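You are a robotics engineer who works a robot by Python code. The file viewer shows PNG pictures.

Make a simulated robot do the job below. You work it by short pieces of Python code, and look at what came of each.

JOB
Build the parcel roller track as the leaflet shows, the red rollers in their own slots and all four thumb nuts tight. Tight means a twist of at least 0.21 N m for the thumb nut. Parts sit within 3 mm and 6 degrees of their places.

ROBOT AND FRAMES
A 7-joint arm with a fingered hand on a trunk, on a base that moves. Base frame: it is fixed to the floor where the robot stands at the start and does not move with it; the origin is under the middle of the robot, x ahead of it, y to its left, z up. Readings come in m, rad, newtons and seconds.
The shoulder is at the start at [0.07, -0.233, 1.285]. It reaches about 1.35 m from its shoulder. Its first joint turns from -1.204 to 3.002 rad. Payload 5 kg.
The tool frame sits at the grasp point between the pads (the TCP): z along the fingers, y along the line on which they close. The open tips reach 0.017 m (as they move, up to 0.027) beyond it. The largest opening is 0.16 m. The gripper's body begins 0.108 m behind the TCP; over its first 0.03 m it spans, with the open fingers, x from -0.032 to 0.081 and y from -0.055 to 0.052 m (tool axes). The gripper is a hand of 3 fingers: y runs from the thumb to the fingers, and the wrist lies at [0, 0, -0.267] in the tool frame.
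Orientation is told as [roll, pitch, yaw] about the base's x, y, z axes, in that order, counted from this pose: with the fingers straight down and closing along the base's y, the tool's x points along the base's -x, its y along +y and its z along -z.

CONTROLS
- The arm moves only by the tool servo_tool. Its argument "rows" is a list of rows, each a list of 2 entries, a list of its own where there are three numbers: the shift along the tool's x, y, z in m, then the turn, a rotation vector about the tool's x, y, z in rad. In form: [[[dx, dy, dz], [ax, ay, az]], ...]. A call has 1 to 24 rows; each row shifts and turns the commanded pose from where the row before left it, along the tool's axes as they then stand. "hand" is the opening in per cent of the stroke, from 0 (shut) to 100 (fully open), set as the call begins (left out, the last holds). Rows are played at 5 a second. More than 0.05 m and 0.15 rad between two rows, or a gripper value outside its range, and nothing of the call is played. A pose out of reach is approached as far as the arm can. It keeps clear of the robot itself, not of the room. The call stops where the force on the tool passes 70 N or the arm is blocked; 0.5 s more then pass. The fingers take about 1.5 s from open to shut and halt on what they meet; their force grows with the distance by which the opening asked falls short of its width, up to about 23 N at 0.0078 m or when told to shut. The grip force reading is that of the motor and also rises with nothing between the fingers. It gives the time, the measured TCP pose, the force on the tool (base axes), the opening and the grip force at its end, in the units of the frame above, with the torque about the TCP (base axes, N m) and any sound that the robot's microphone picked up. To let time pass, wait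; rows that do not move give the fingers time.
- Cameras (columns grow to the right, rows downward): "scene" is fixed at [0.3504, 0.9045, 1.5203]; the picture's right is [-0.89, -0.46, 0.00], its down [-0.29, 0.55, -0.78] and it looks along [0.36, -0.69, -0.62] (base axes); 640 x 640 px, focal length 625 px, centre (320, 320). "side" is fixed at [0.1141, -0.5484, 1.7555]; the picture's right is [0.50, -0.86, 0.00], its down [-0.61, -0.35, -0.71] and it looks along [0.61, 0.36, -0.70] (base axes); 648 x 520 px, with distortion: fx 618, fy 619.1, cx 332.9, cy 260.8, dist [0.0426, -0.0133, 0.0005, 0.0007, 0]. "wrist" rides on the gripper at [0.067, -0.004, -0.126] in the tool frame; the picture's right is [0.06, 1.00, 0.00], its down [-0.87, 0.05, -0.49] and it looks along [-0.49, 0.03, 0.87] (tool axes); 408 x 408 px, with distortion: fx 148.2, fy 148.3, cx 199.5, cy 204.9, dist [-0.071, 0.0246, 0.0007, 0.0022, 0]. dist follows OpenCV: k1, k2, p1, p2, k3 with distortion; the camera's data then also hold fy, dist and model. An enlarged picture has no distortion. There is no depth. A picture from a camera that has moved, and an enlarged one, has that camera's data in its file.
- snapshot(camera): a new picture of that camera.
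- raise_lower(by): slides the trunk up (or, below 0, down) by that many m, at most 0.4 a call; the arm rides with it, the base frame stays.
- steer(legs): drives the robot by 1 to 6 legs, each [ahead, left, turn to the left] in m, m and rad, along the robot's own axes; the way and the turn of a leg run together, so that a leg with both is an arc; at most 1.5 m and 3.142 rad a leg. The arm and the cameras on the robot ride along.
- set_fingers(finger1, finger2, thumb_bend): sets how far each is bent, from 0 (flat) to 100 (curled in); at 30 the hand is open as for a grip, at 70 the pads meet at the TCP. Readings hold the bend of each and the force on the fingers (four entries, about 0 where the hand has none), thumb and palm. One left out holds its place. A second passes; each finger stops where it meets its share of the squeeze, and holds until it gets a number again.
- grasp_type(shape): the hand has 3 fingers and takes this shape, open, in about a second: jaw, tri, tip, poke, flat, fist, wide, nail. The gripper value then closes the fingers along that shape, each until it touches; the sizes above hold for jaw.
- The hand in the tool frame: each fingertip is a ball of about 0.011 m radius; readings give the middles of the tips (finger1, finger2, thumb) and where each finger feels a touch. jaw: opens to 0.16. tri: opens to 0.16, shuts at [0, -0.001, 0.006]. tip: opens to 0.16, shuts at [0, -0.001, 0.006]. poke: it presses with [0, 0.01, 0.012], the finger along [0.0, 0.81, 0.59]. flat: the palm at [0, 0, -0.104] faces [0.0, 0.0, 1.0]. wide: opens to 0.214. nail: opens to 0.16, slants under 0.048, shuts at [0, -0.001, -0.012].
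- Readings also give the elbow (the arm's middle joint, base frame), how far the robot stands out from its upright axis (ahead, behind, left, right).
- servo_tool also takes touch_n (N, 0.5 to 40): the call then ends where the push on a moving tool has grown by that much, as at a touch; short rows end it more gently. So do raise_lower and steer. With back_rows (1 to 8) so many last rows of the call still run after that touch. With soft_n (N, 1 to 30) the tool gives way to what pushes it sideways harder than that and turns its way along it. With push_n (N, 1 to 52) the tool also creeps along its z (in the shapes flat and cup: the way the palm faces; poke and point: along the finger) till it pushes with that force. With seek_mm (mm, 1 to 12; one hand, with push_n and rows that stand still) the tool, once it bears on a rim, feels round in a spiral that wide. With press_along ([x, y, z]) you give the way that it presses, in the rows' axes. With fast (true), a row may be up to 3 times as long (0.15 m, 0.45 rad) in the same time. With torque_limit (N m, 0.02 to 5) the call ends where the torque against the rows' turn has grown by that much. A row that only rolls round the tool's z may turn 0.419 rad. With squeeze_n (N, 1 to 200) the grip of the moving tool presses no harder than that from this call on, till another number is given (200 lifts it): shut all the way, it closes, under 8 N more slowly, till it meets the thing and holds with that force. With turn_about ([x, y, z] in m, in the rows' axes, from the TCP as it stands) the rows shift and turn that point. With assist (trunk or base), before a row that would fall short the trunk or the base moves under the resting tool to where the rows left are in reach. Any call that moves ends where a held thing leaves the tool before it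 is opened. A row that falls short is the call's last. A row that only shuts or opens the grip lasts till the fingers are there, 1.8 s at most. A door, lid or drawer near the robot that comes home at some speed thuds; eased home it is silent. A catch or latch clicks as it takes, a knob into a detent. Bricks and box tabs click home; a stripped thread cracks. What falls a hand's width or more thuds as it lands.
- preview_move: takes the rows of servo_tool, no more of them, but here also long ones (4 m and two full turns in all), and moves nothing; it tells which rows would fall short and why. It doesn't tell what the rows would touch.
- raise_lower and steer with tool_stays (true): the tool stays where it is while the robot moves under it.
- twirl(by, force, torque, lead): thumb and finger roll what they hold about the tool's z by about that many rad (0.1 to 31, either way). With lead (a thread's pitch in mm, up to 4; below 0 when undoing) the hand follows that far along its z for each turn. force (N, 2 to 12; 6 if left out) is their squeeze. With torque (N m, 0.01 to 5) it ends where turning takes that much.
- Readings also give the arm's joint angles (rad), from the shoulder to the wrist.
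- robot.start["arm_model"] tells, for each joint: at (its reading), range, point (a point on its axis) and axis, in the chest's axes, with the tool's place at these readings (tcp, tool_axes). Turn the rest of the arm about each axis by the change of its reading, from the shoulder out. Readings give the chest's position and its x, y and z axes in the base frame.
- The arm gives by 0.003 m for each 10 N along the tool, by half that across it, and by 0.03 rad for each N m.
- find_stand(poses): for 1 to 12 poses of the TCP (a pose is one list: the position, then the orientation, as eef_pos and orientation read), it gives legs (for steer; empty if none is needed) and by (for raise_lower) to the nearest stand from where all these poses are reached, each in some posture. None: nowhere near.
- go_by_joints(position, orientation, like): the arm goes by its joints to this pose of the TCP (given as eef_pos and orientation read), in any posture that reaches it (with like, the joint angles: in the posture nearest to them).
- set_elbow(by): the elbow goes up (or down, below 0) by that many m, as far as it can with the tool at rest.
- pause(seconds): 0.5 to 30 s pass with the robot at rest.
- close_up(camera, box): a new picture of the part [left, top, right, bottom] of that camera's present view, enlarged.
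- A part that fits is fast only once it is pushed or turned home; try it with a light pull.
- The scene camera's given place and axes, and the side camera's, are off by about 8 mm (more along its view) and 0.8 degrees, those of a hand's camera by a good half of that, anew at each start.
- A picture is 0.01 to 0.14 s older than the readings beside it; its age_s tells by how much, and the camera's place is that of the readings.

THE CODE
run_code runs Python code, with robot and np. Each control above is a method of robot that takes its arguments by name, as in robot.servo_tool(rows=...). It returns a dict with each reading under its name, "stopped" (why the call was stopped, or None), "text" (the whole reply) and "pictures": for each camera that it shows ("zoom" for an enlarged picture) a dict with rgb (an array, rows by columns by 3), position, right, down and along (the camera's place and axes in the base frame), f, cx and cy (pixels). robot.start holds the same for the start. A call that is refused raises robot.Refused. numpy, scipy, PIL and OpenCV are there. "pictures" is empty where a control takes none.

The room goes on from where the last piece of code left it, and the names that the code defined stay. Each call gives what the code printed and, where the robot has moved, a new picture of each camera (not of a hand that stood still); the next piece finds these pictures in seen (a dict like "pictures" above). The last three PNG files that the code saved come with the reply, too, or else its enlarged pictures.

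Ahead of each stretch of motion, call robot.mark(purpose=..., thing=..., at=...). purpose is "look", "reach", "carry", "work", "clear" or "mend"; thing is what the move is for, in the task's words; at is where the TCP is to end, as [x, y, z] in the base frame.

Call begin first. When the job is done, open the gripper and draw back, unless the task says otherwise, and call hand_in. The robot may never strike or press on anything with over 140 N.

Request:
begin()

```text
The code runs in /workdir/runs/start0.
clock: 0.0
eef_pos: [0.2888, 0.3839, 1.0964]
orientation: [-0.002, 0.002, 0.0]
ft_force: [-0.1, -0.1, 0.9]
wrist_torque: [-0.02, 0.03, -0.01]
width: 0.1599
gripper_force: 0.1
shape: jaw
bend: [30.0, 30.0, 30.0]
finger forces: [0.1, 0.0, 0.1, 0.0, 0.0, 0.1]
fingertips: [[0.0147, 0.0903, 0.0071], [-0.0148, 0.0894, 0.0068], [0.0001, -0.0924, 0.0045]]
joint angles: [2.0, -0.414, -1.408, 1.897, -1.422, 0.363, 2.368]
elbow: [0.5222, 0.0248, 1.4976]
trunk travel left (down, up): [-0.675, 0.265]
robot x, y, heading: [0.0008, -0.0009, 0.0]
stands out: [0.626, 0.28, 0.487, 0.324]
chest position: [0.0045, 0.0006, 1.2859]
chest axes: [[1.0, 0.0, -0.0033], [0.0, 1.0, -0.0005], [0.0033, 0.0005, 1.0]]
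at 0 s; pictures: scene, wrist, side
```

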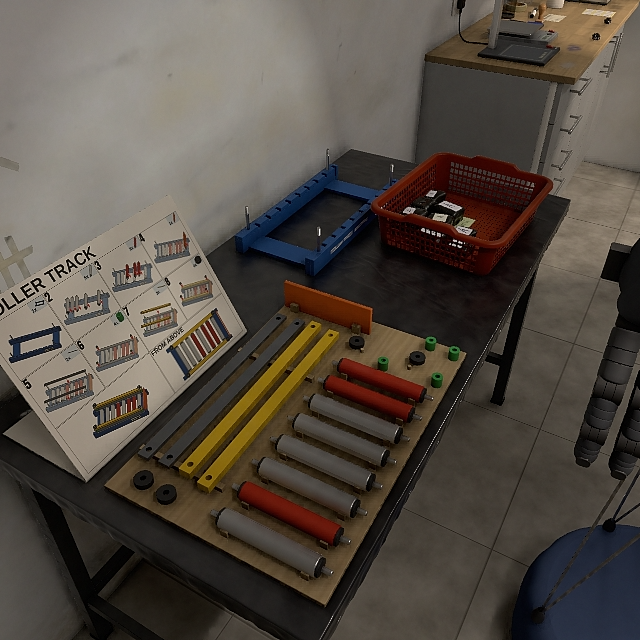

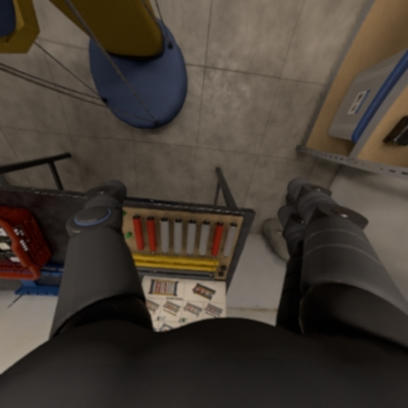

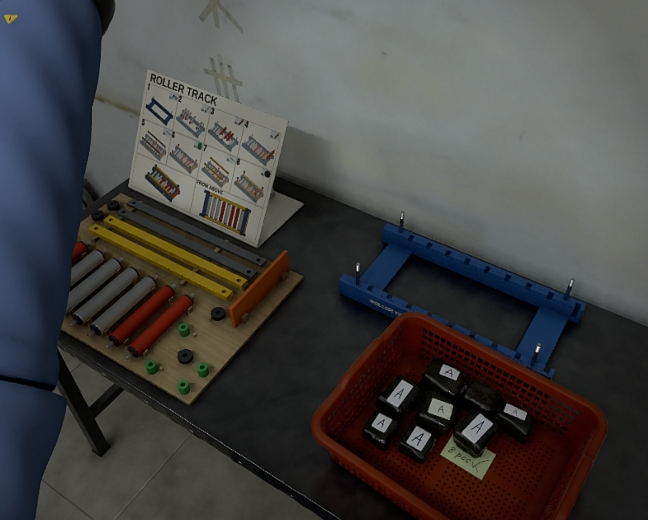

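```python
from PIL import Image
import cv2, json
def save(p,name): Image.fromarray(np.asarray(p['rgb']).astype(np.uint8)).save(name)
r=robot.close_up(camera='side',box=[120,60,300,250]); print(r['text']); save(r['pictures']['zoom'],'a.png'); print({k:v for k,v in r['pictures']['zoom'].items() if k!='rgb'}, r['pictures']['zoom']['rgb'].shape)
r=robot.close_up(camera='scene',box=[0,190,260,480]); save(r['pictures']['zoom'],'b.png')
print(robot.start.keys()); print(robot.start['arm_model'])
for k,v in robot.start['pictures'].items(): print(k,{a:b for a,b in v.items() if a!='rgb'})
```

```text
2.75 times; it has an f, cx and cy of its own
{'position': array([ 0.1141, -0.5484,  1.7555]), 'right': array([ 0.5032, -0.8642,  0.    ]), 'down': array([-0.609 , -0.3546, -0.7094]), 'along': array([ 0.6131,  0.357 , -0.7048]), 'f': 1700.0, 'cx': 660.7, 'cy': 549.1, 'age_s': 0.031} (520, 648, 3)
dict_keys(['stopped', 'text', 'clock', 'eef_pos', 'orientation', 'ft_force', 'wrist_torque', 'width', 'gripper_force', 'shape', 'bend', 'finger forces', 'fingertips', 'joint angles', 'elbow', 'trunk travel left (down, up)', 'robot x, y, heading', 'stands out', 'chest position', 'chest axes', 'pictures', 'arm_model'])
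{'at': [2.0005, -0.41294, -1.40831, 1.897, -1.42297, 0.36233, 2.36911], 'range': [[-1.15192, 2.96706], [-0.40143, 2.56563], [-2.56563, 2.56563], [0.03491, 2.51327], [-1.46608, 1.46608], [-2.00713, 2.00713], [-3.00197, 3.00197]], 'point': [[0.0657, -0.146, 0.0007], [0.0657, -0.2339, 0.0006], [0.2058, -0.1663, 0.0654], [0.5166, 0.0254, 0.2159], [0.2564, 0.3593, 0.1695], [0.2801, 0.3833, 0.0816], [0.2804, 0.3833, 0.0266]], 'axis': [[0.0, -1.0, -0.0005], [0.4196, 0.0005, -0.9077], [0.8314, 0.4011, 0.3845], [-0.3551, -0.1486, 0.9229], [0.6506, 0.6696, 0.3582], [-0.7162, 0.6979, -0.0037], [0.0055, 0.0004, -1.0]], 'slides': [False, False, False, False, False, False, False], 'tcp': [0.2816, 0.3834, -0.1852], 'tool_axes': [[-1.0, 0.0, -0.0055], [0.0, 1.0, 0.0004], [0.0055, 0.0004, -1.0]]}
scene {'position': array([0.3504, 0.9045, 1.5203]), 'right': array([-0.8861, -0.4635,  0.    ]), 'down': array([-0.2881,  0.5507, -0.7834]), 'along': array([ 0.3631, -0.6941, -0.6216]), 'f': 625.1, 'cx': 320.0, 'cy': 320.0, 'age_s': 0.031}
wrist {'position': array([0.2222, 0.3811, 1.2232]), 'right': array([-0.0625,  0.9981, -0.0028]), 'down': array([0.8693, 0.0558, 0.4912]), 'along': array([ 0.4903,  0.0282, -0.8711]), 'f': 148.2, 'cx': 199.5, 'cy': 204.9, 'fy': 148.3, 'dist': array([-0.071 ,  0.0246,  0.0007,  0.0022,  0.    ]), 'model': 'radial', 'age_s': 0.03}
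side {'position': array([ 0.1141, -0.5484,  1.7555]), 'right': array([ 0.5032, -0.8642,  0.    ]), 'down': array([-0.609 , -0.3546, -0.7094]), 'along': array([ 0.6131,  0.357 , -0.7048]), 'f': 618.0, 'cx': 332.9, 'cy': 260.8, 'fy': 619.1, 'dist': array([ 0.0426, -0.0133,  0.0005,  0.0007,  0.    ]), 'model': 'radial', 'age_s': 0.031}
at 0 s; pictures: a.png, b.png
```

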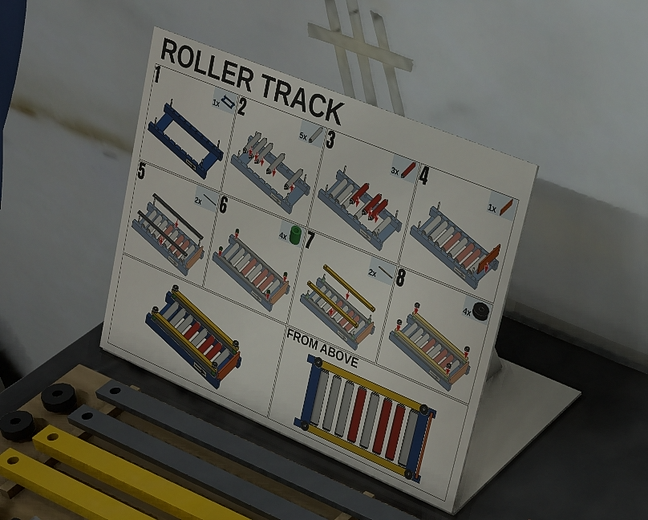

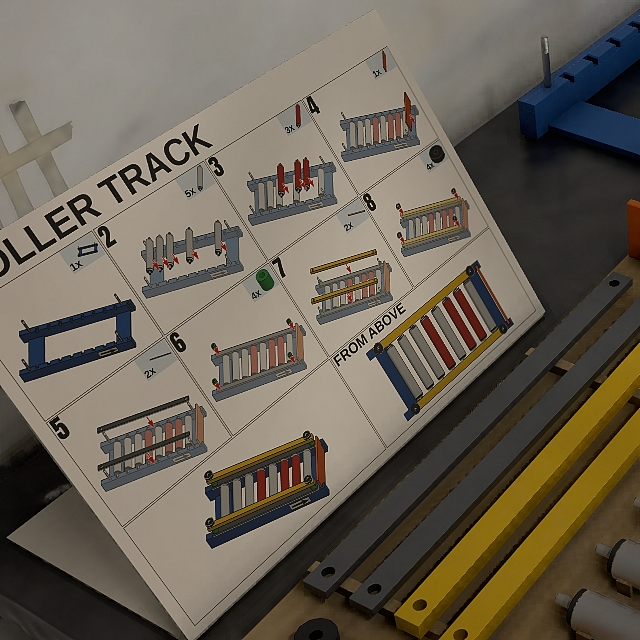

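```python
def zoom(cam,box,name=None):
    p=robot.close_up(camera=cam,box=[float(b) for b in box])['pictures']['zoom']
    if name: save(p,name)
    return p
zoom('side',[140,85,230,160],'a.png');zoom('side',[205,105,295,180],'b.png');zoom('side',[185,170,275,245],'c.png')
```

```text
at 0 s; pictures: a.png, b.png, c.png
```

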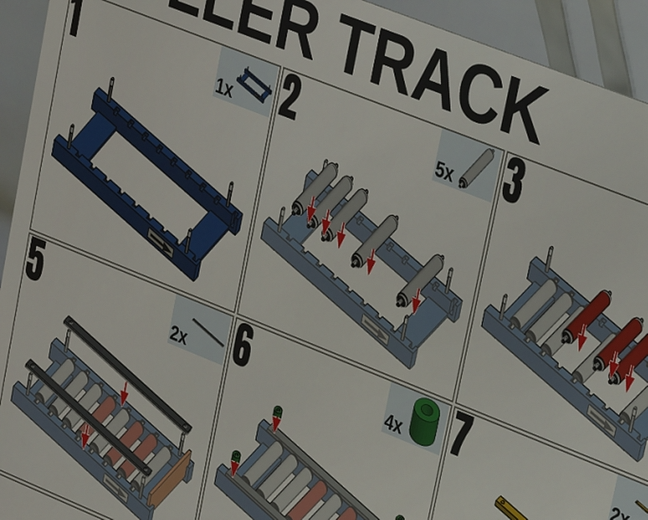

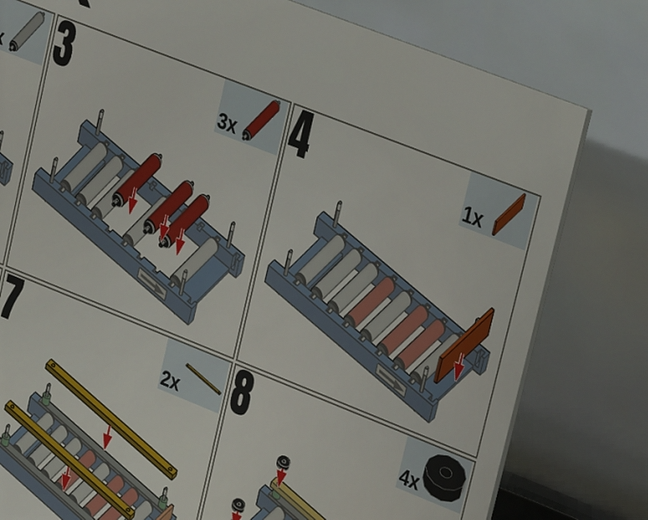

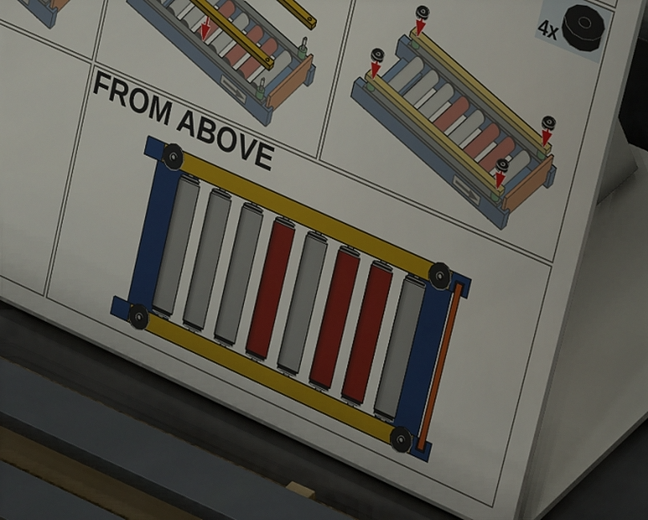

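```python
zoom('scene',[135,290,240,395],'a.png');zoom('scene',[115,215,220,320],'b.png');zoom('scene',[35,335,155,455],'c.png')
```

```text
at 0 s; pictures: a.png, b.png, c.png
```

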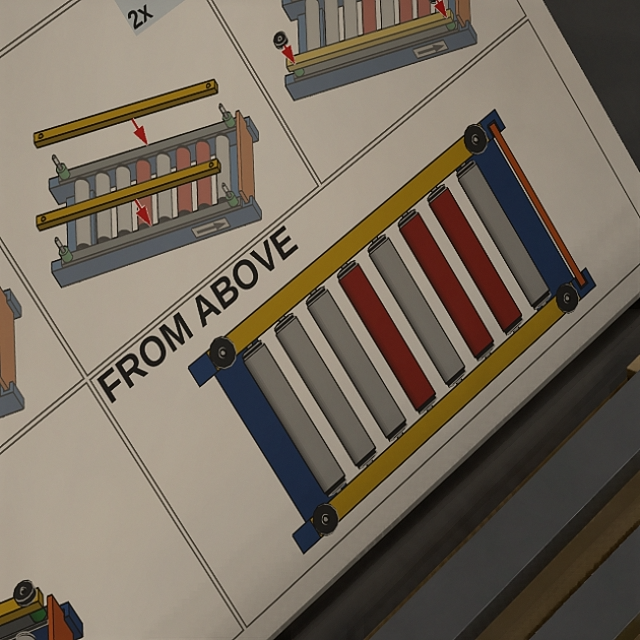

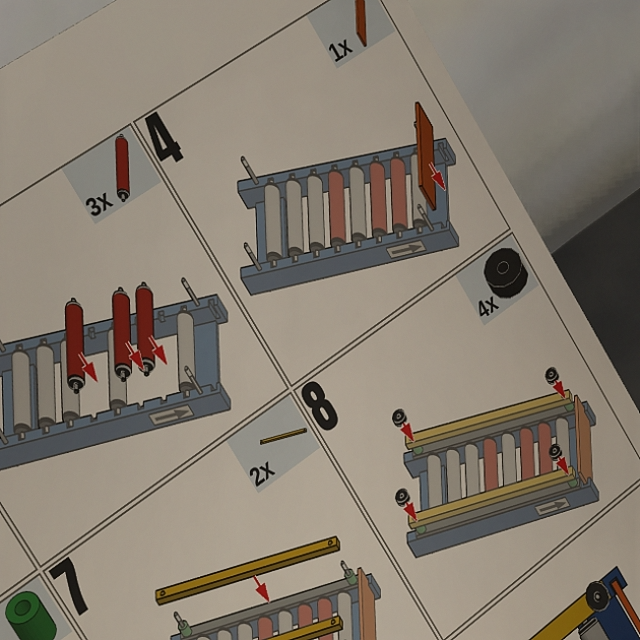

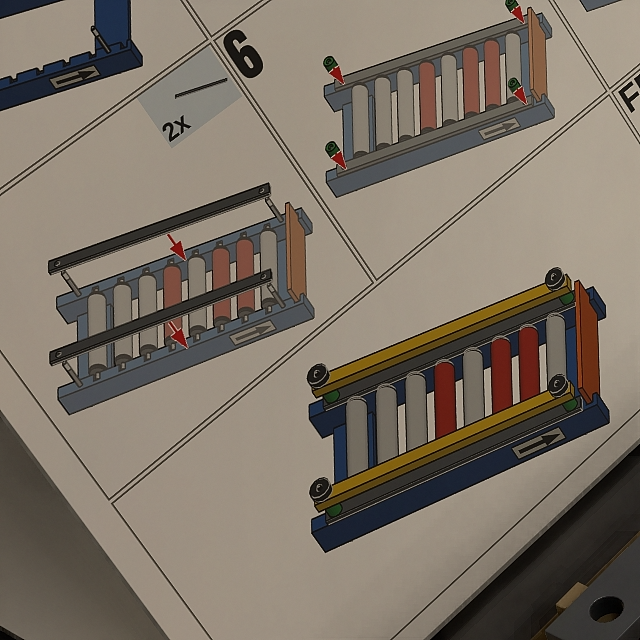

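```python
Z={}
Z['sc_fr']=zoom('scene',[225,125,415,315],'a.png');Z['sd_fr']=zoom('side',[330,190,600,400],'b.png');Z['sd_parts']=zoom('side',[50,180,320,420],'c.png')
```

```text
at 0 s; pictures: a.png, b.png, c.png
```

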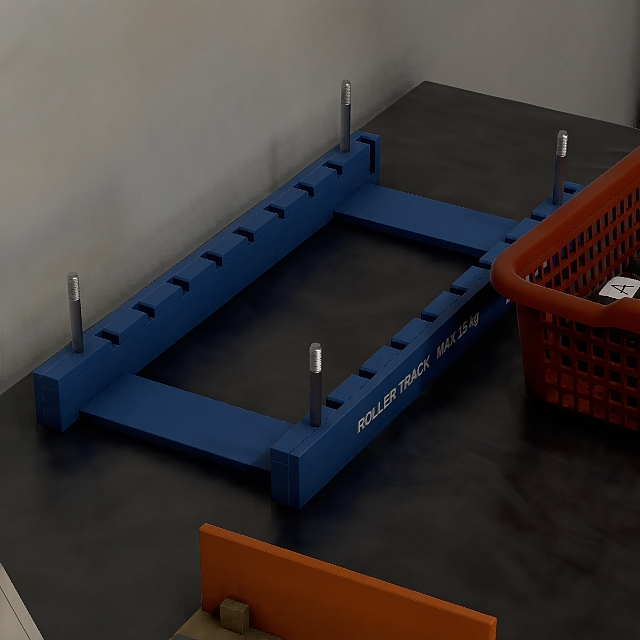

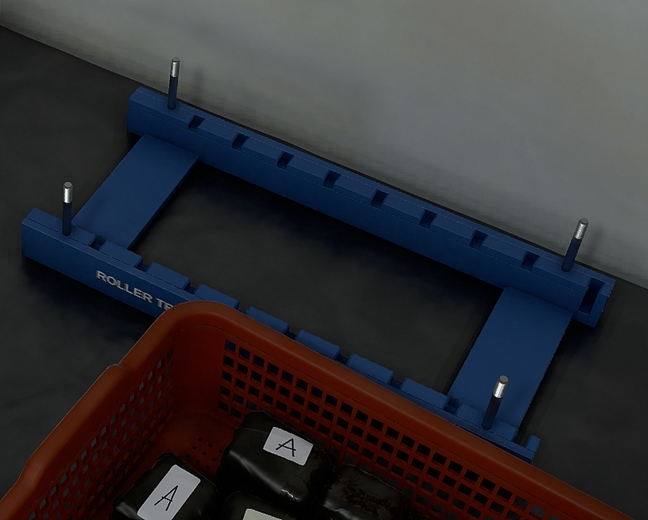

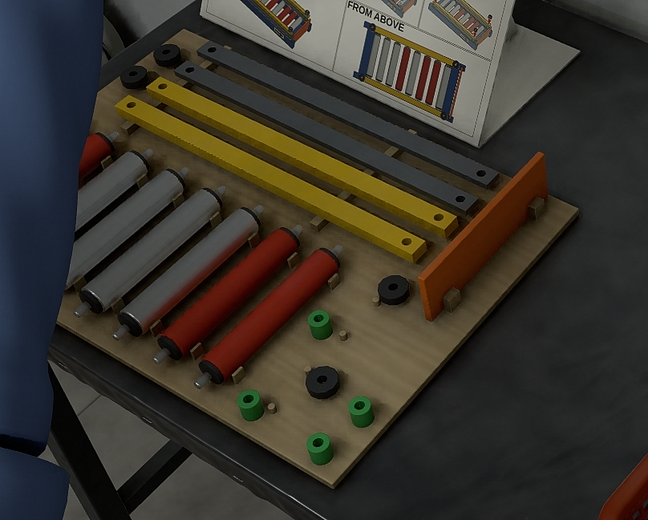

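```python
Z['sc_A']=zoom('scene',[228,190,335,297],'a.png');Z['sc_B']=zoom('scene',[300,135,407,242],'b.png');Z['sd_B']=zoom('side',[500,270,608,385],'c.png')
```

```text
at 0 s; pictures: a.png, b.png, c.png
```

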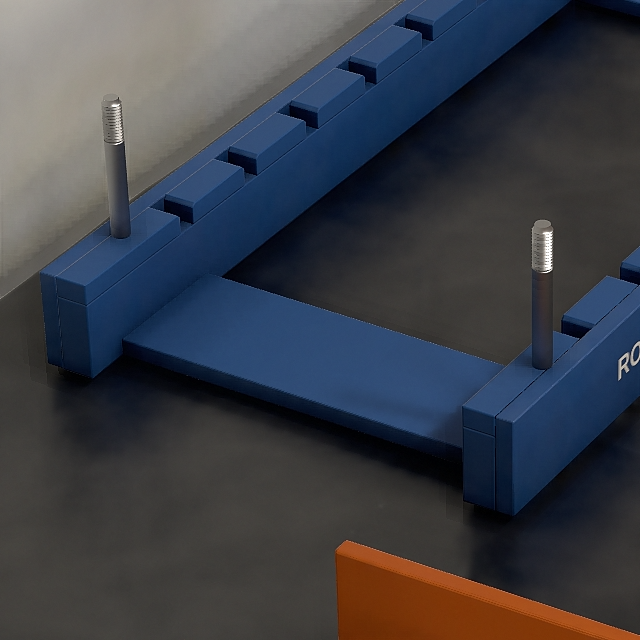

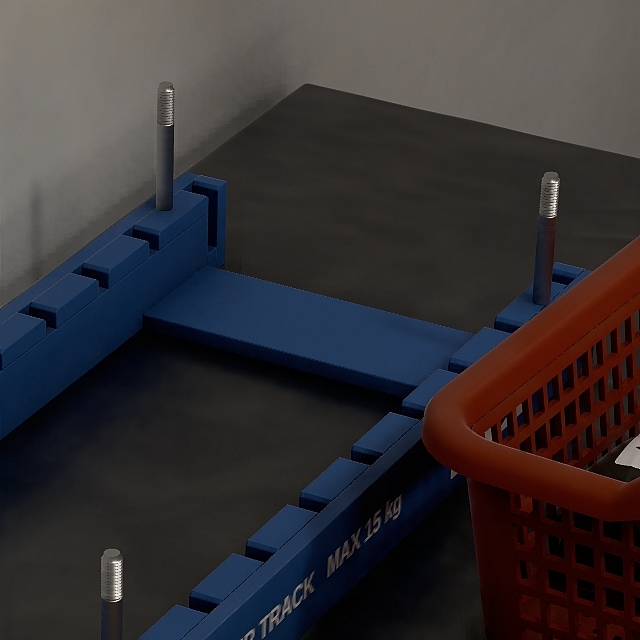

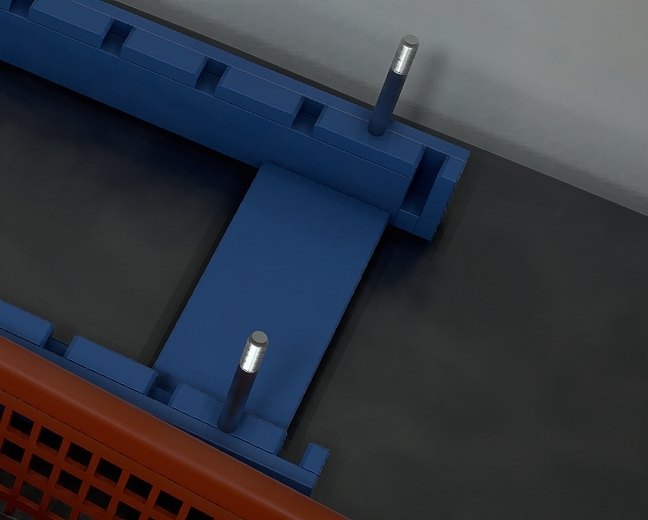

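```python
Z['sc_P1']=zoom('scene',[270,270,480,480],'a.png');Z['sc_P2']=zoom('scene',[100,410,310,620],'b.png');Z['sc_P3']=zoom('scene',[345,310,470,435],'c.png')
```

```text
at 0 s; pictures: a.png, b.png, c.png
```

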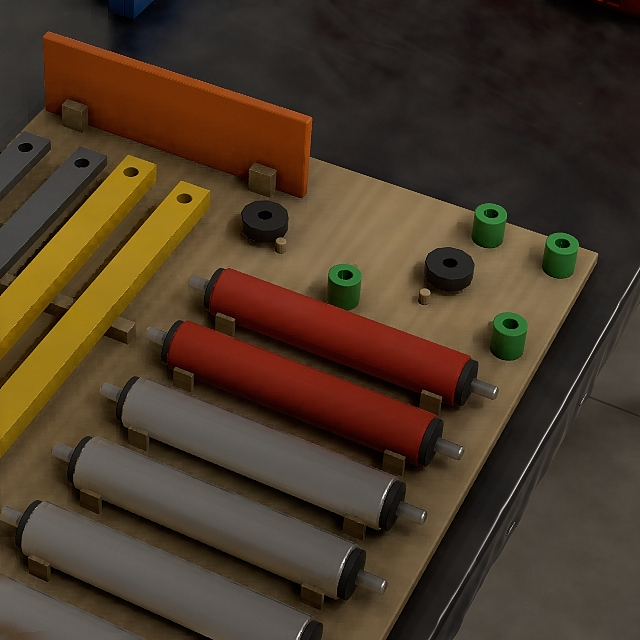

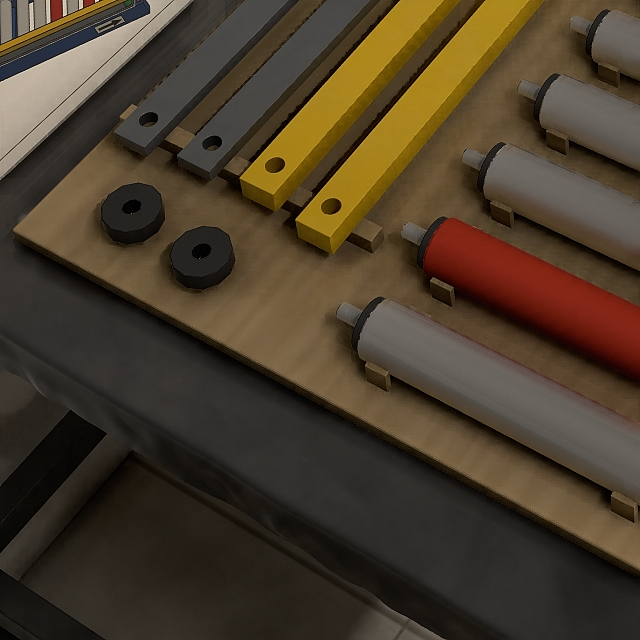

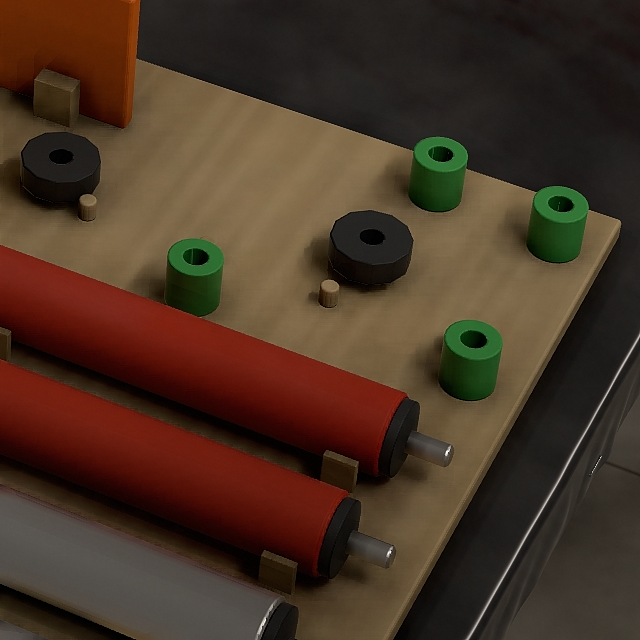

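```python
Z['sd_P3']=zoom('side',[125,295,245,405],'a.png');Z['sd_P2']=zoom('side',[70,185,180,275],'b.png');Z['sd_A']=zoom('side',[330,200,440,320],'c.png')
```

```text
at 0 s; pictures: a.png, b.png, c.png
```

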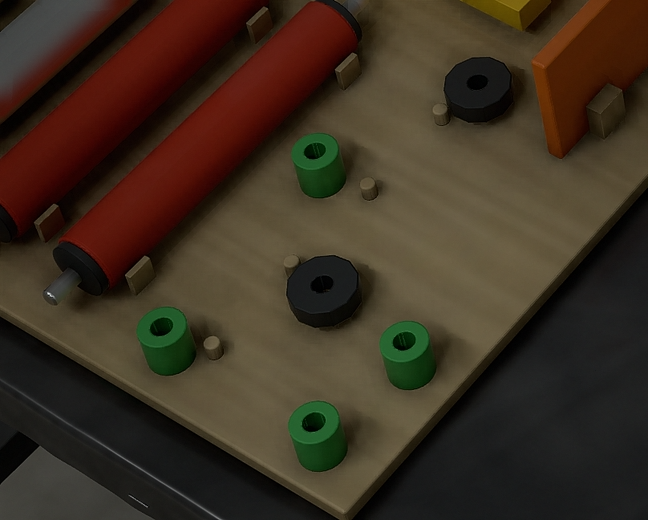

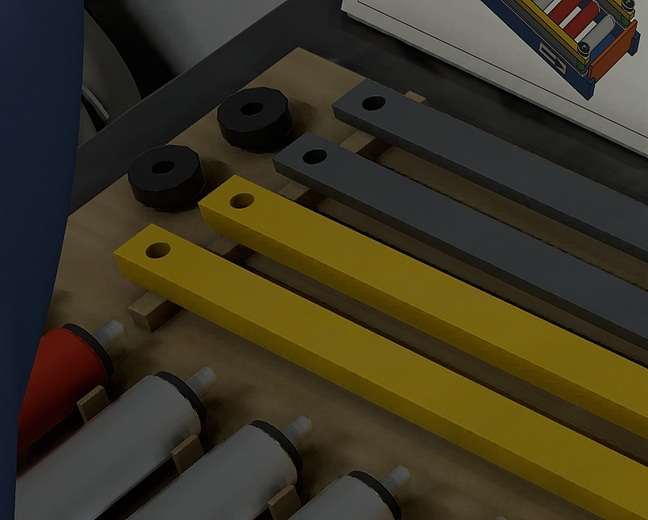

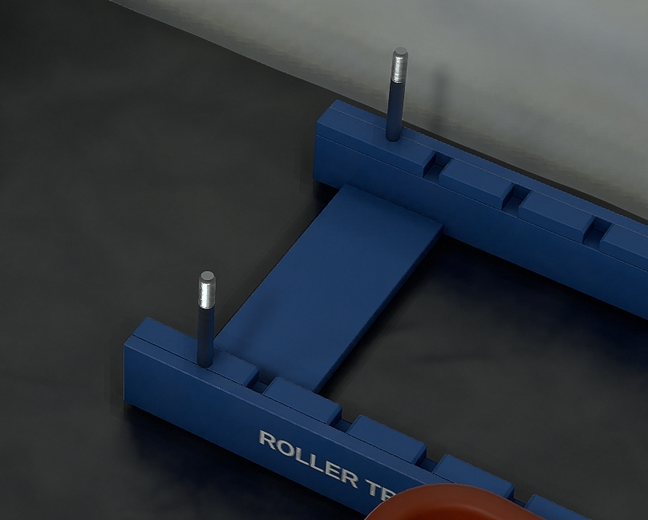

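```python
Z['sd_P4']=zoom('side',[200,240,310,335],'a.png');Z['sc_P4']=zoom('scene',[268,272,378,382],'b.png');Z['sd_P5']=zoom('side',[55,240,200,365],'c.png')
```

```text
at 0 s; pictures: a.png, b.png, c.png
```

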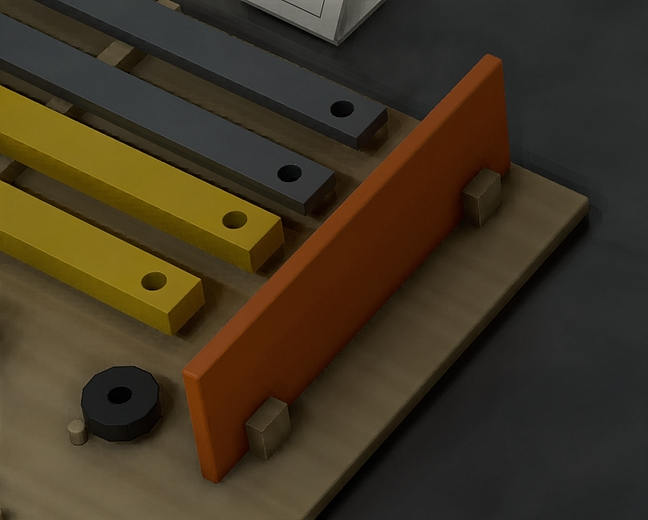

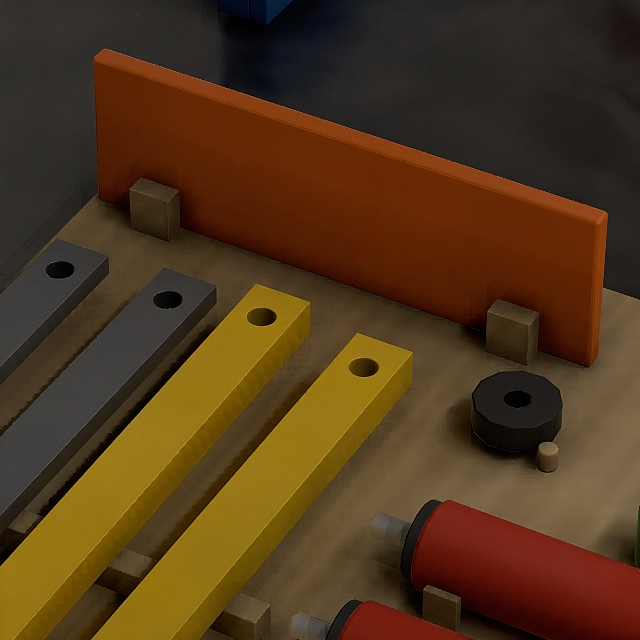

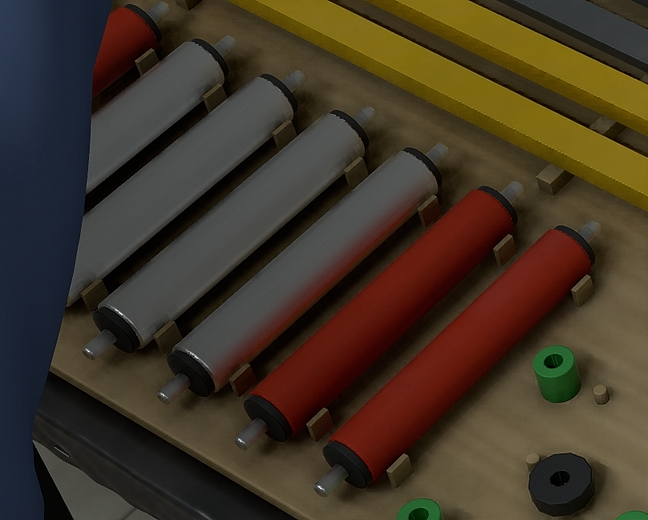

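```python
from scipy.spatial.transform import Rotation as Rot
from scipy.optimize import least_squares
np.set_printoptions(precision=4,suppress=True,linewidth=160)
def camR(p):
    M=np.array([p['right'],p['down'],p['along']]).T
    U,_,Vt=np.linalg.svd(M); return U@Vt
def nrm(p,uv):
    if 'dist' in p and p['dist'] is not None:
        K=np.array([[p['f'],0,p['cx']],[0,p.get('fy',p['f']),p['cy']],[0,0,1.]])
        q=cv2.undistortPointsIter(np.array([[uv]],float),K,np.array(p['dist'],float),None,None,(3,100,1e-10))[0,0]
        return np.array([q[0],q[1],1.])
    return np.array([(uv[0]-p['cx'])/p['f'],(uv[1]-p['cy'])/p.get('fy',p['f']),1.])
def ray(p,uv):
    d=camR(p)@nrm(p,uv); return np.array(p['position']),d/np.linalg.norm(d)
def tri(rs):
    A=np.zeros((3,3));b=np.zeros(3)
    for o,d in rs:
        M=np.eye(3)-np.outer(d,d);A+=M;b+=M@o
    x=np.linalg.solve(A,b)
    return x,[np.linalg.norm((np.eye(3)-np.outer(d,d))@(x-o)) for o,d in rs]
C={
'tFL':[('sc_A',(111,98)),('sd_A',(401,50))],
'bFL':[('sc_A',(121,233)),('sd_A',(393,136))],
'tNL':[('sc_A',(542,224)),('sd_A',(207.5,275))],
'bNL':[('sc_A',(542.5,363)),('sd_A',(205,361))],
'tFR':[('sc_B',(165.5,85)),('sd_B',(411,40))],
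'bFR':[('sc_B',(164,206)),('sd_B',(376,130))],
'tNR':[('sc_B',(550.5,175)),('sd_B',(259.5,337))],
'bNR':[('sc_B',(541,300)),('sd_B',(227,425))],
'g1L':[('sc_P2',(148.5,119.5)),('sd_P2',(374,103))],
'g2L':[('sc_P2',(212,143)),('sd_P2',(315,156.5))],
'y1L':[('sc_P2',(275,164)),('sd_P2',(242,200.5))],
'y2L':[('sc_P2',(331,206)),('sd_P2',(158,250))],
'g1R':[('sc_P4',(60,269)),('sd_P4',(342.5,108.5))],
'g2R':[('sc_P4',(167.5,299)),('sd_P4',(289.5,173))],
'y1R':[('sc_P4',(262,316.5)),('sd_P4',(234.5,219.5))],
'y2R':[('sc_P4',(363.5,367.5)),('sd_P4',(153.5,281))],
'n1':[('sc_P2',(131.5,206.5)),('sd_P2',(252,108.5))],
'n2':[('sc_P2',(201.5,250.5)),('sd_P2',(162.5,167))],
'n3':[('sc_P4',(517.5,399)),('sd_P4',(119.5,395))],
'n4':[('sc_P3',(372,236.5)),('sd_P3',(322,283.5))],
's1':[('sc_P3',(195.5,256.5)),('sd_P3',(315.5,150.5))],
's2':[('sc_P3',(472.5,339.5)),('sd_P3',(162,326))],
's3':[('sc_P3',(440,154)),('sd_P3',(404,340.5))],
's4':[('sc_P3',(560,204)),('sd_P3',(314,421.5))],
'pF':[('sc_P4',(101,54)),('sd_P4',(494,58))],
'pN':[('sc_P4',(602,217)),('sd_P4',(191,374))],
'bc':[('sc_P3',(621,221)),('sd_P3',(344,516))],
'r8n':[('sc_P3',(448.5,456)),('sd_P3',(50,297))],
'r7n':[('sc_P3',(390,556.5)),('sd_P5',(240,442))],
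'r6n':[('sc_P1',(423,517)),('sd_P5',(163,397))],
'r5n':[('sc_P1',(383,586)),('sd_P5',(89,353))],
}
for k,v in C.items():
    x,e=tri([ray(Z[a],uv) for a,uv in v]); print(k,x,np.round(e[0]*2000,1))
```

```text
tFL [ 1.1    -0.15    0.8474] 27.1
bFL [ 1.1006 -0.1501  0.7878] 26.4
tNL [ 0.9089 -0.1403  0.8464] 23.3
bNL [ 0.909  -0.1406  0.787 ] 23.0
tFR [ 1.0878 -0.5319  0.8423] 28.1
bFR [ 1.0881 -0.5321  0.783 ] 27.1
tNR [ 0.8962 -0.5228  0.8407] 24.4
bNR [ 0.8963 -0.5231  0.7813] 23.8
g1L [0.8817 0.4699 0.7758] 19.8
g2L [0.8435 0.4672 0.7758] 19.0
y1L [0.8035 0.4673 0.7821] 18.0
y2L [0.7645 0.4753 0.782 ] 17.4
g1R [0.8746 0.0934 0.7714] 21.1
g2R [0.8344 0.0911 0.7712] 20.1
y1R [0.7986 0.0913 0.777 ] 19.6
y2R [0.757  0.0994 0.7768] 18.6
n1 [0.8549 0.5148 0.7737] 19.1
n2 [0.8082 0.5198 0.7741] 18.1
n3 [0.7103 0.0813 0.7677] 17.7
n4 [0.593  0.0708 0.7671] 14.9
s1 [0.6428 0.1149 0.7727] 16.1
s2 [0.5421 0.1105 0.772 ] 13.6
s3 [0.5858 0.0212 0.7709] 14.8
s4 [0.538  0.0279 0.7707] 13.6
pF [0.8943 0.0294 0.8139] 22.1
pN [0.7034 0.0358 0.8131] 17.9
bc [0.5199 0.0019 0.7489] 12.3
r8n [0.5316 0.1629 0.7683] 13.5
r7n [0.5326 0.2146 0.7696] 13.3
r6n [0.5338 0.2658 0.7703] 12.6
r5n [0.5351 0.3169 0.771 ] 12.6
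at 0 s; pictures: none, as the robot has not moved
```

```python
Z['sc_H0']=zoom('scene',[533,385,640,492],'a.png');Z['w0_a']=zoom('wrist',[110,190,260,340],'b.png');Z['w0_b']=zoom('wrist',[0,180,140,320],'c.png')
print({k:v for k,v in Z['w0_a'].items() if k!='rgb'},Z['w0_a']['rgb'].shape)
print([m for m in dir(robot) if not m.startswith('_')])
```

```text
{'position': array([0.2222, 0.3811, 1.2232]), 'right': array([-0.0625,  0.9981, -0.0028]), 'down': array([0.8693, 0.0558, 0.4912]), 'along': array([ 0.4903,  0.0282, -0.8711]), 'f': 383.1, 'cx': 245.2, 'cy': 39.8, 'age_s': 0.03} (408, 408, 3)
['Refused', 'start']
at 0 s; pictures: a.png, b.png, c.png
```

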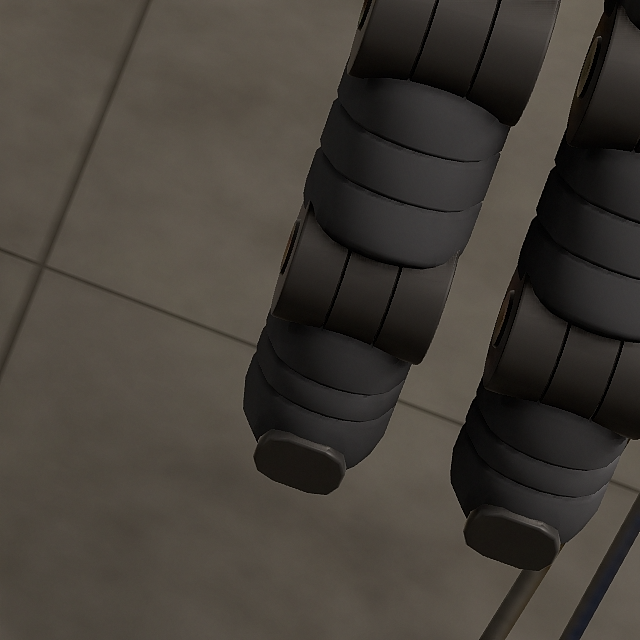

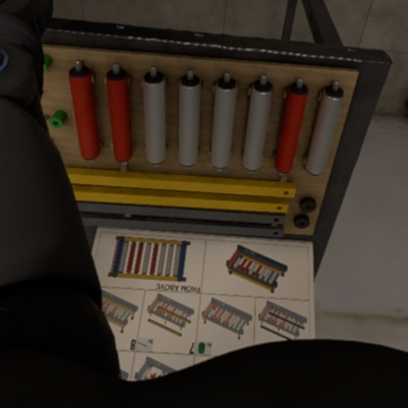

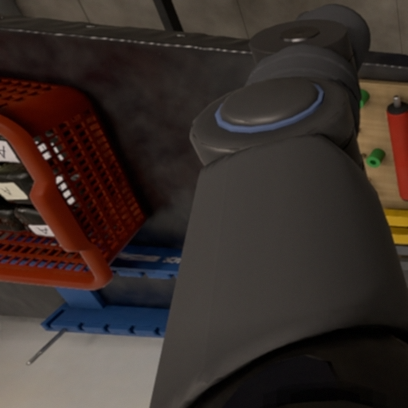

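```python
def kind(key): return 'sc' if key.startswith('sc') else 'sd' if key.startswith('sd') else 'w'
COR={'sc':np.zeros(6),'sd':np.zeros(6),'w':np.zeros(6)}
def cpose(p,k,cor=None):
    c=(cor or COR)[k]; R=camR(p)
    return np.array(p['position'])+R@c[:3], R@Rot.from_rotvec(c[3:]).as_matrix()
def cray(key,uv):
    p=Z[key]; o,R=cpose(p,kind(key)); d=R@nrm(p,uv); return o,d/np.linalg.norm(d)
def onz(key,uv,z):
    o,d=cray(key,uv); return o+d*(z-o[2])/d[2]
def proj(key,X):
    p=Z[key]; o,R=cpose(p,kind(key)); q=(np.asarray(X,float)-o)@R
    x=q[...,0]/q[...,2]; y=q[...,1]/q[...,2]
    if p.get('dist') is not None:
        k1,k2,p1,p2,k3=p['dist']; r2=x*x+y*y; s=1+k1*r2+k2*r2*r2+k3*r2**3
        x,y=x*s+2*p1*x*y+p2*(r2+2*x*x), y*s+p1*(r2+2*y*y)+2*p2*x*y
    return np.stack([x*p['f']+p['cx'],y*p.get('fy',p['f'])+p['cy']],-1)
LEVEL=[['tFL','tNL','tFR','tNR'],['bFL','bNL','bFR','bNR'],['g1L','g2L','g1R','g2R'],['y1L','y2L','y1R','y2R'],['n1','n2','n3','n4'],['s1','s2','s3','s4'],['pF','pN'],['r8n','r7n','r6n','r5n']]
VERT=[('tFL','bFL'),('tNL','bNL'),('tFR','bFR'),('tNR','bNR')]
FIX={}
EXTRA=[]
def bundle(verbose=True,sig=1.0):
    global COR,P
    names=list(C); idx={n:i for i,n in enumerate(names)}
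    X0=np.array([FIX[n][0] if n in FIX else tri([cray(a,uv) for a,uv in C[n]])[0] for n in names])
    obs=[(idx[n],a,nrm(Z[a],uv),camR(Z[a]),np.array(Z[a]['position']),Z[a]['f'],kind(a),n) for n in names for a,uv in C[n]]
    def res(v):
        cor={'sc':v[:6],'sd':v[6:12],'w':v[12:18]}; X=v[18:].reshape(-1,3); out=[]
        dR={k:Rot.from_rotvec(c[3:]).as_matrix() for k,c in cor.items()}
        for i,a,nn,R,o,f,k,n in obs:
            q=((X[i]-o)@R-cor[k][:3])@dR[k]
            s=np.hypot(sig/f,0.0003/q[2]) if k=='w' else sig/f
            out+=[(q[0]/q[2]-nn[0])/s,(q[1]/q[2]-nn[1])/s]
        for k,s in (('sc',1),('sd',1),('w',.6)):
            out+=list(cor[k][:3]/(np.array([.006,.006,.01])*s))+list(cor[k][3:]/(0.011*s))
        for g in LEVEL:
            z=X[[idx[n] for n in g],2]; out+=list((z-z.mean())/0.0003)
        for a,b in VERT: out+=list((X[idx[a],:2]-X[idx[b],:2])/0.0003)
        for n,(x,s) in FIX.items(): out+=list((X[idx[n]]-x)/s)
        for fn in EXTRA: out+=list(fn(lambda n:X[idx[n]],cor))
        return np.array(out)
    s=least_squares(res,np.r_[COR['sc'],COR['sd'],COR['w'],X0.ravel()],loss='soft_l1',f_scale=2,x_scale=0.01)
    v=s.x; COR={'sc':v[:6],'sd':v[6:12],'w':v[12:18]}; P={n:v[18:].reshape(-1,3)[i] for n,i in idx.items()}
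    cov=np.linalg.pinv(s.jac.T@s.jac); sd=np.sqrt(np.diag(cov))
    if verbose:
        print('cost',s.cost,COR)
        for n in names: print(n,P[n],np.round(sd[18+3*idx[n]:21+3*idx[n]]*1000,1),[(o[1],np.round(s.fun[2*j:2*j+2],1).tolist()) for j,o in enumerate(obs) if o[7]==n and np.abs(s.fun[2*j:2*j+2]).max()>2])
C['r8n'].append(('w0_a',(78,62)));C['r7n'].append(('w0_a',(115.5,65)));C['r6n'].append(('w0_a',(153.5,68.5)));C['r5n'].append(('w0_a',(190.5,71)))
C['n1'].append(('w0_a',(301.5,222)));C['n2'].append(('w0_a',(308,206)));C['y2L'].append(('w0_a',(286,192.5)));C['y1L'].append(('w0_a',(279,208.5)))
C['tFR'].append(('w0_b',(28,363)));C['s1'].append(('w0_b',(373,160.5)))
bundle()
R0=np.diag([-1.,1,-1])
def Rof(o): return Rot.from_euler('xyz',o).as_matrix()@R0
for t in robot.start['fingertips']: print(proj('sc_H0',np.array(robot.start['eef_pos'])+Rof(robot.start['orientation'])@np.array(t)))
```

```text
cost 12.903291293294764 {'sc': array([-0.0061, -0.0016, -0.0226,  0.0058,  0.0041, -0.0016]), 'sd': array([-0.0056,  0.0007,  0.004 , -0.0057, -0.0058,  0.0039]), 'w': array([-0.0041, -0.0011,  0.0018, -0.0004,  0.0028, -0.004 ])}
tFL [ 1.0898 -0.1442  0.856 ] [7.4 6.2 5.3] []
bFL [ 1.0898 -0.1442  0.797 ] [7.4 6.2 5.6] []
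tNL [ 0.8989 -0.1358  0.856 ] [6.2 5.6 5.3] []
bNL [ 0.8988 -0.1359  0.797 ] [6.2 5.6 5.6] []
tFR [ 1.0731 -0.5223  0.8559] [7.9 8.  5.4] []
bFR [ 1.0731 -0.5223  0.797 ] [7.9 8.  5.6] []
tNR [ 0.8822 -0.514   0.856 ] [6.7 7.5 5.3] []
bNR [ 0.8821 -0.514   0.797 ] [6.7 7.5 5.6] []
g1L [0.8766 0.476  0.7783] [5.9 5.1 5.6] []
g2L [0.8383 0.4731 0.7783] [5.7 5.  5.6] []
y1L [0.7984 0.4731 0.7844] [5.5 4.9 5.6] []
y2L [0.7593 0.4809 0.7843] [5.3 4.8 5.6] []
g1R [0.8665 0.0973 0.7784] [5.8 4.8 5.6] []
g2R [0.8263 0.0947 0.7784] [5.6 4.7 5.6] []
y1R [0.7905 0.0947 0.7843] [5.4 4.6 5.6] []
y2R [0.7489 0.1025 0.7842] [5.1 4.5 5.6] []
n1 [0.8501 0.5213 0.7756] [5.8 5.1 5.7] []
n2 [0.8034 0.5262 0.7756] [5.5 5.  5.6] []
n3 [0.702  0.0841 0.7755] [4.9 4.4 5.6] []
n4 [0.5845 0.0728 0.7756] [4.4 4.2 5.6] []
s1 [0.6346 0.1172 0.7801] [4.6 4.2 5.6] []
s2 [0.5337 0.1122 0.7801] [4.2 4.  5.6] []
s3 [0.577  0.0232 0.7802] [4.4 4.3 5.6] []
s4 [0.5292 0.0296 0.7801] [4.3 4.2 5.6] []
pF [0.8859 0.0334 0.8215] [5.9 5.  5.4] []
pN [0.695  0.0383 0.8215] [4.9 4.5 5.4] []
bc [0.5109 0.0036 0.759 ] [4.2 4.3 5.7] []
r8n [0.5234 0.1647 0.7756] [4.1 3.9 5.6] []
r7n [0.5248 0.2166 0.7757] [4.1 3.9 5.6] []
r6n [0.5264 0.2682 0.7757] [4.1 3.9 5.6] []
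r5n [0.5279 0.3197 0.7757] [4.1 4.  5.6] []
[526.8438 462.7563]
[323.8425 386.4569]
[ 570.9031 -271.5361]
at 0 s; pictures: none, as the robot has not moved
```

```python
Z['sc0']=robot.start['pictures']['scene'];Z['sd0']=robot.start['pictures']['side'];Z['w0']=robot.start['pictures']['wrist']
Z['sc_K']=zoom('scene',[360,130,580,300],'a.png');Z['sd_K']=zoom('side',[300,290,620,520],'b.png');Z['sc_R']=zoom('scene',[200,400,410,610],'c.png')
def T(*a): 
    x,e=tri([cray(k,uv) for k,uv in a]); return x,np.round(np.array(e)*1000,1)
print('leaflet top right',T(('sc0',(167,194)),('sd0',(288.5,121))))
print('leaflet bot right',T(('sc0',(247,331)),('sd0',(257,247))))
print('leaflet bot left',T(('sc0',(86,482)),('sd0',(128,186))))
print('table far corner',onz('sc_B',(306,84),0.75),onz('sd_B',(648,215),0.75),onz('sd_A',(110,0),0.75))
print('table near',onz('sc0',(569,200),0.75),onz('sc0',(330,625),0.75),onz('sd0',(320,510),0.75),onz('sd0',(60,345),0.75))
for nm,ps in dict(roll=[[0.62,0.52,0.775,0,0,0],[0.98,-0.49,0.79,0,0,0]],all=[[0.62,0.52,0.775,0,0,0],[1.073,-0.52,0.8,0,0,0],[0.85,0.52,0.77,0,0,0],[0.87,0.28,0.775,0,0,1.57],[1.08,-0.33,0.8,0,0,1.57]],all2=[[0.62,0.52,0.775,0,0,0],[1.073,-0.52,0.8,0,0,0],[0.85,0.52,0.77,0,0,0],[0.87,0.28,0.775,0,0,-1.57],[1.08,-0.33,0.8,0,0,-1.57]]).items():
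    print(nm,robot.find_stand(poses=ps)['text'])
```

```text
leaflet top right (array([1.0684, 0.1328, 1.0138]), array([1.4, 1.4]))
leaflet bot right (array([0.9151, 0.1383, 0.7575]), array([0.4, 0.4]))
leaflet bot left (array([0.9348, 0.5575, 0.7572]), array([0.9, 0.9]))
table far corner [ 1.1218 -0.7829  0.75  ] [ 1.1304 -0.6436  0.75  ] [1.1619 0.07   0.75  ]
table near [ 0.4545 -0.7489  0.75  ] [0.5103 0.5766 0.75  ] [ 0.4679 -0.3029  0.75  ] [0.4921 0.3219 0.75  ]
roll legs: [[0.075, 0.0, 0.0], [0.0, 0.0, 0.262]]
by: 0.0
all legs: [[0.3, 0.15, 0.0]]
by: 0.0
all2 legs: [[0.3, 0.15, 0.0]]
by: 0.0
at 0 s; pictures: scene, wrist, side, a.png, b.png, c.png
```

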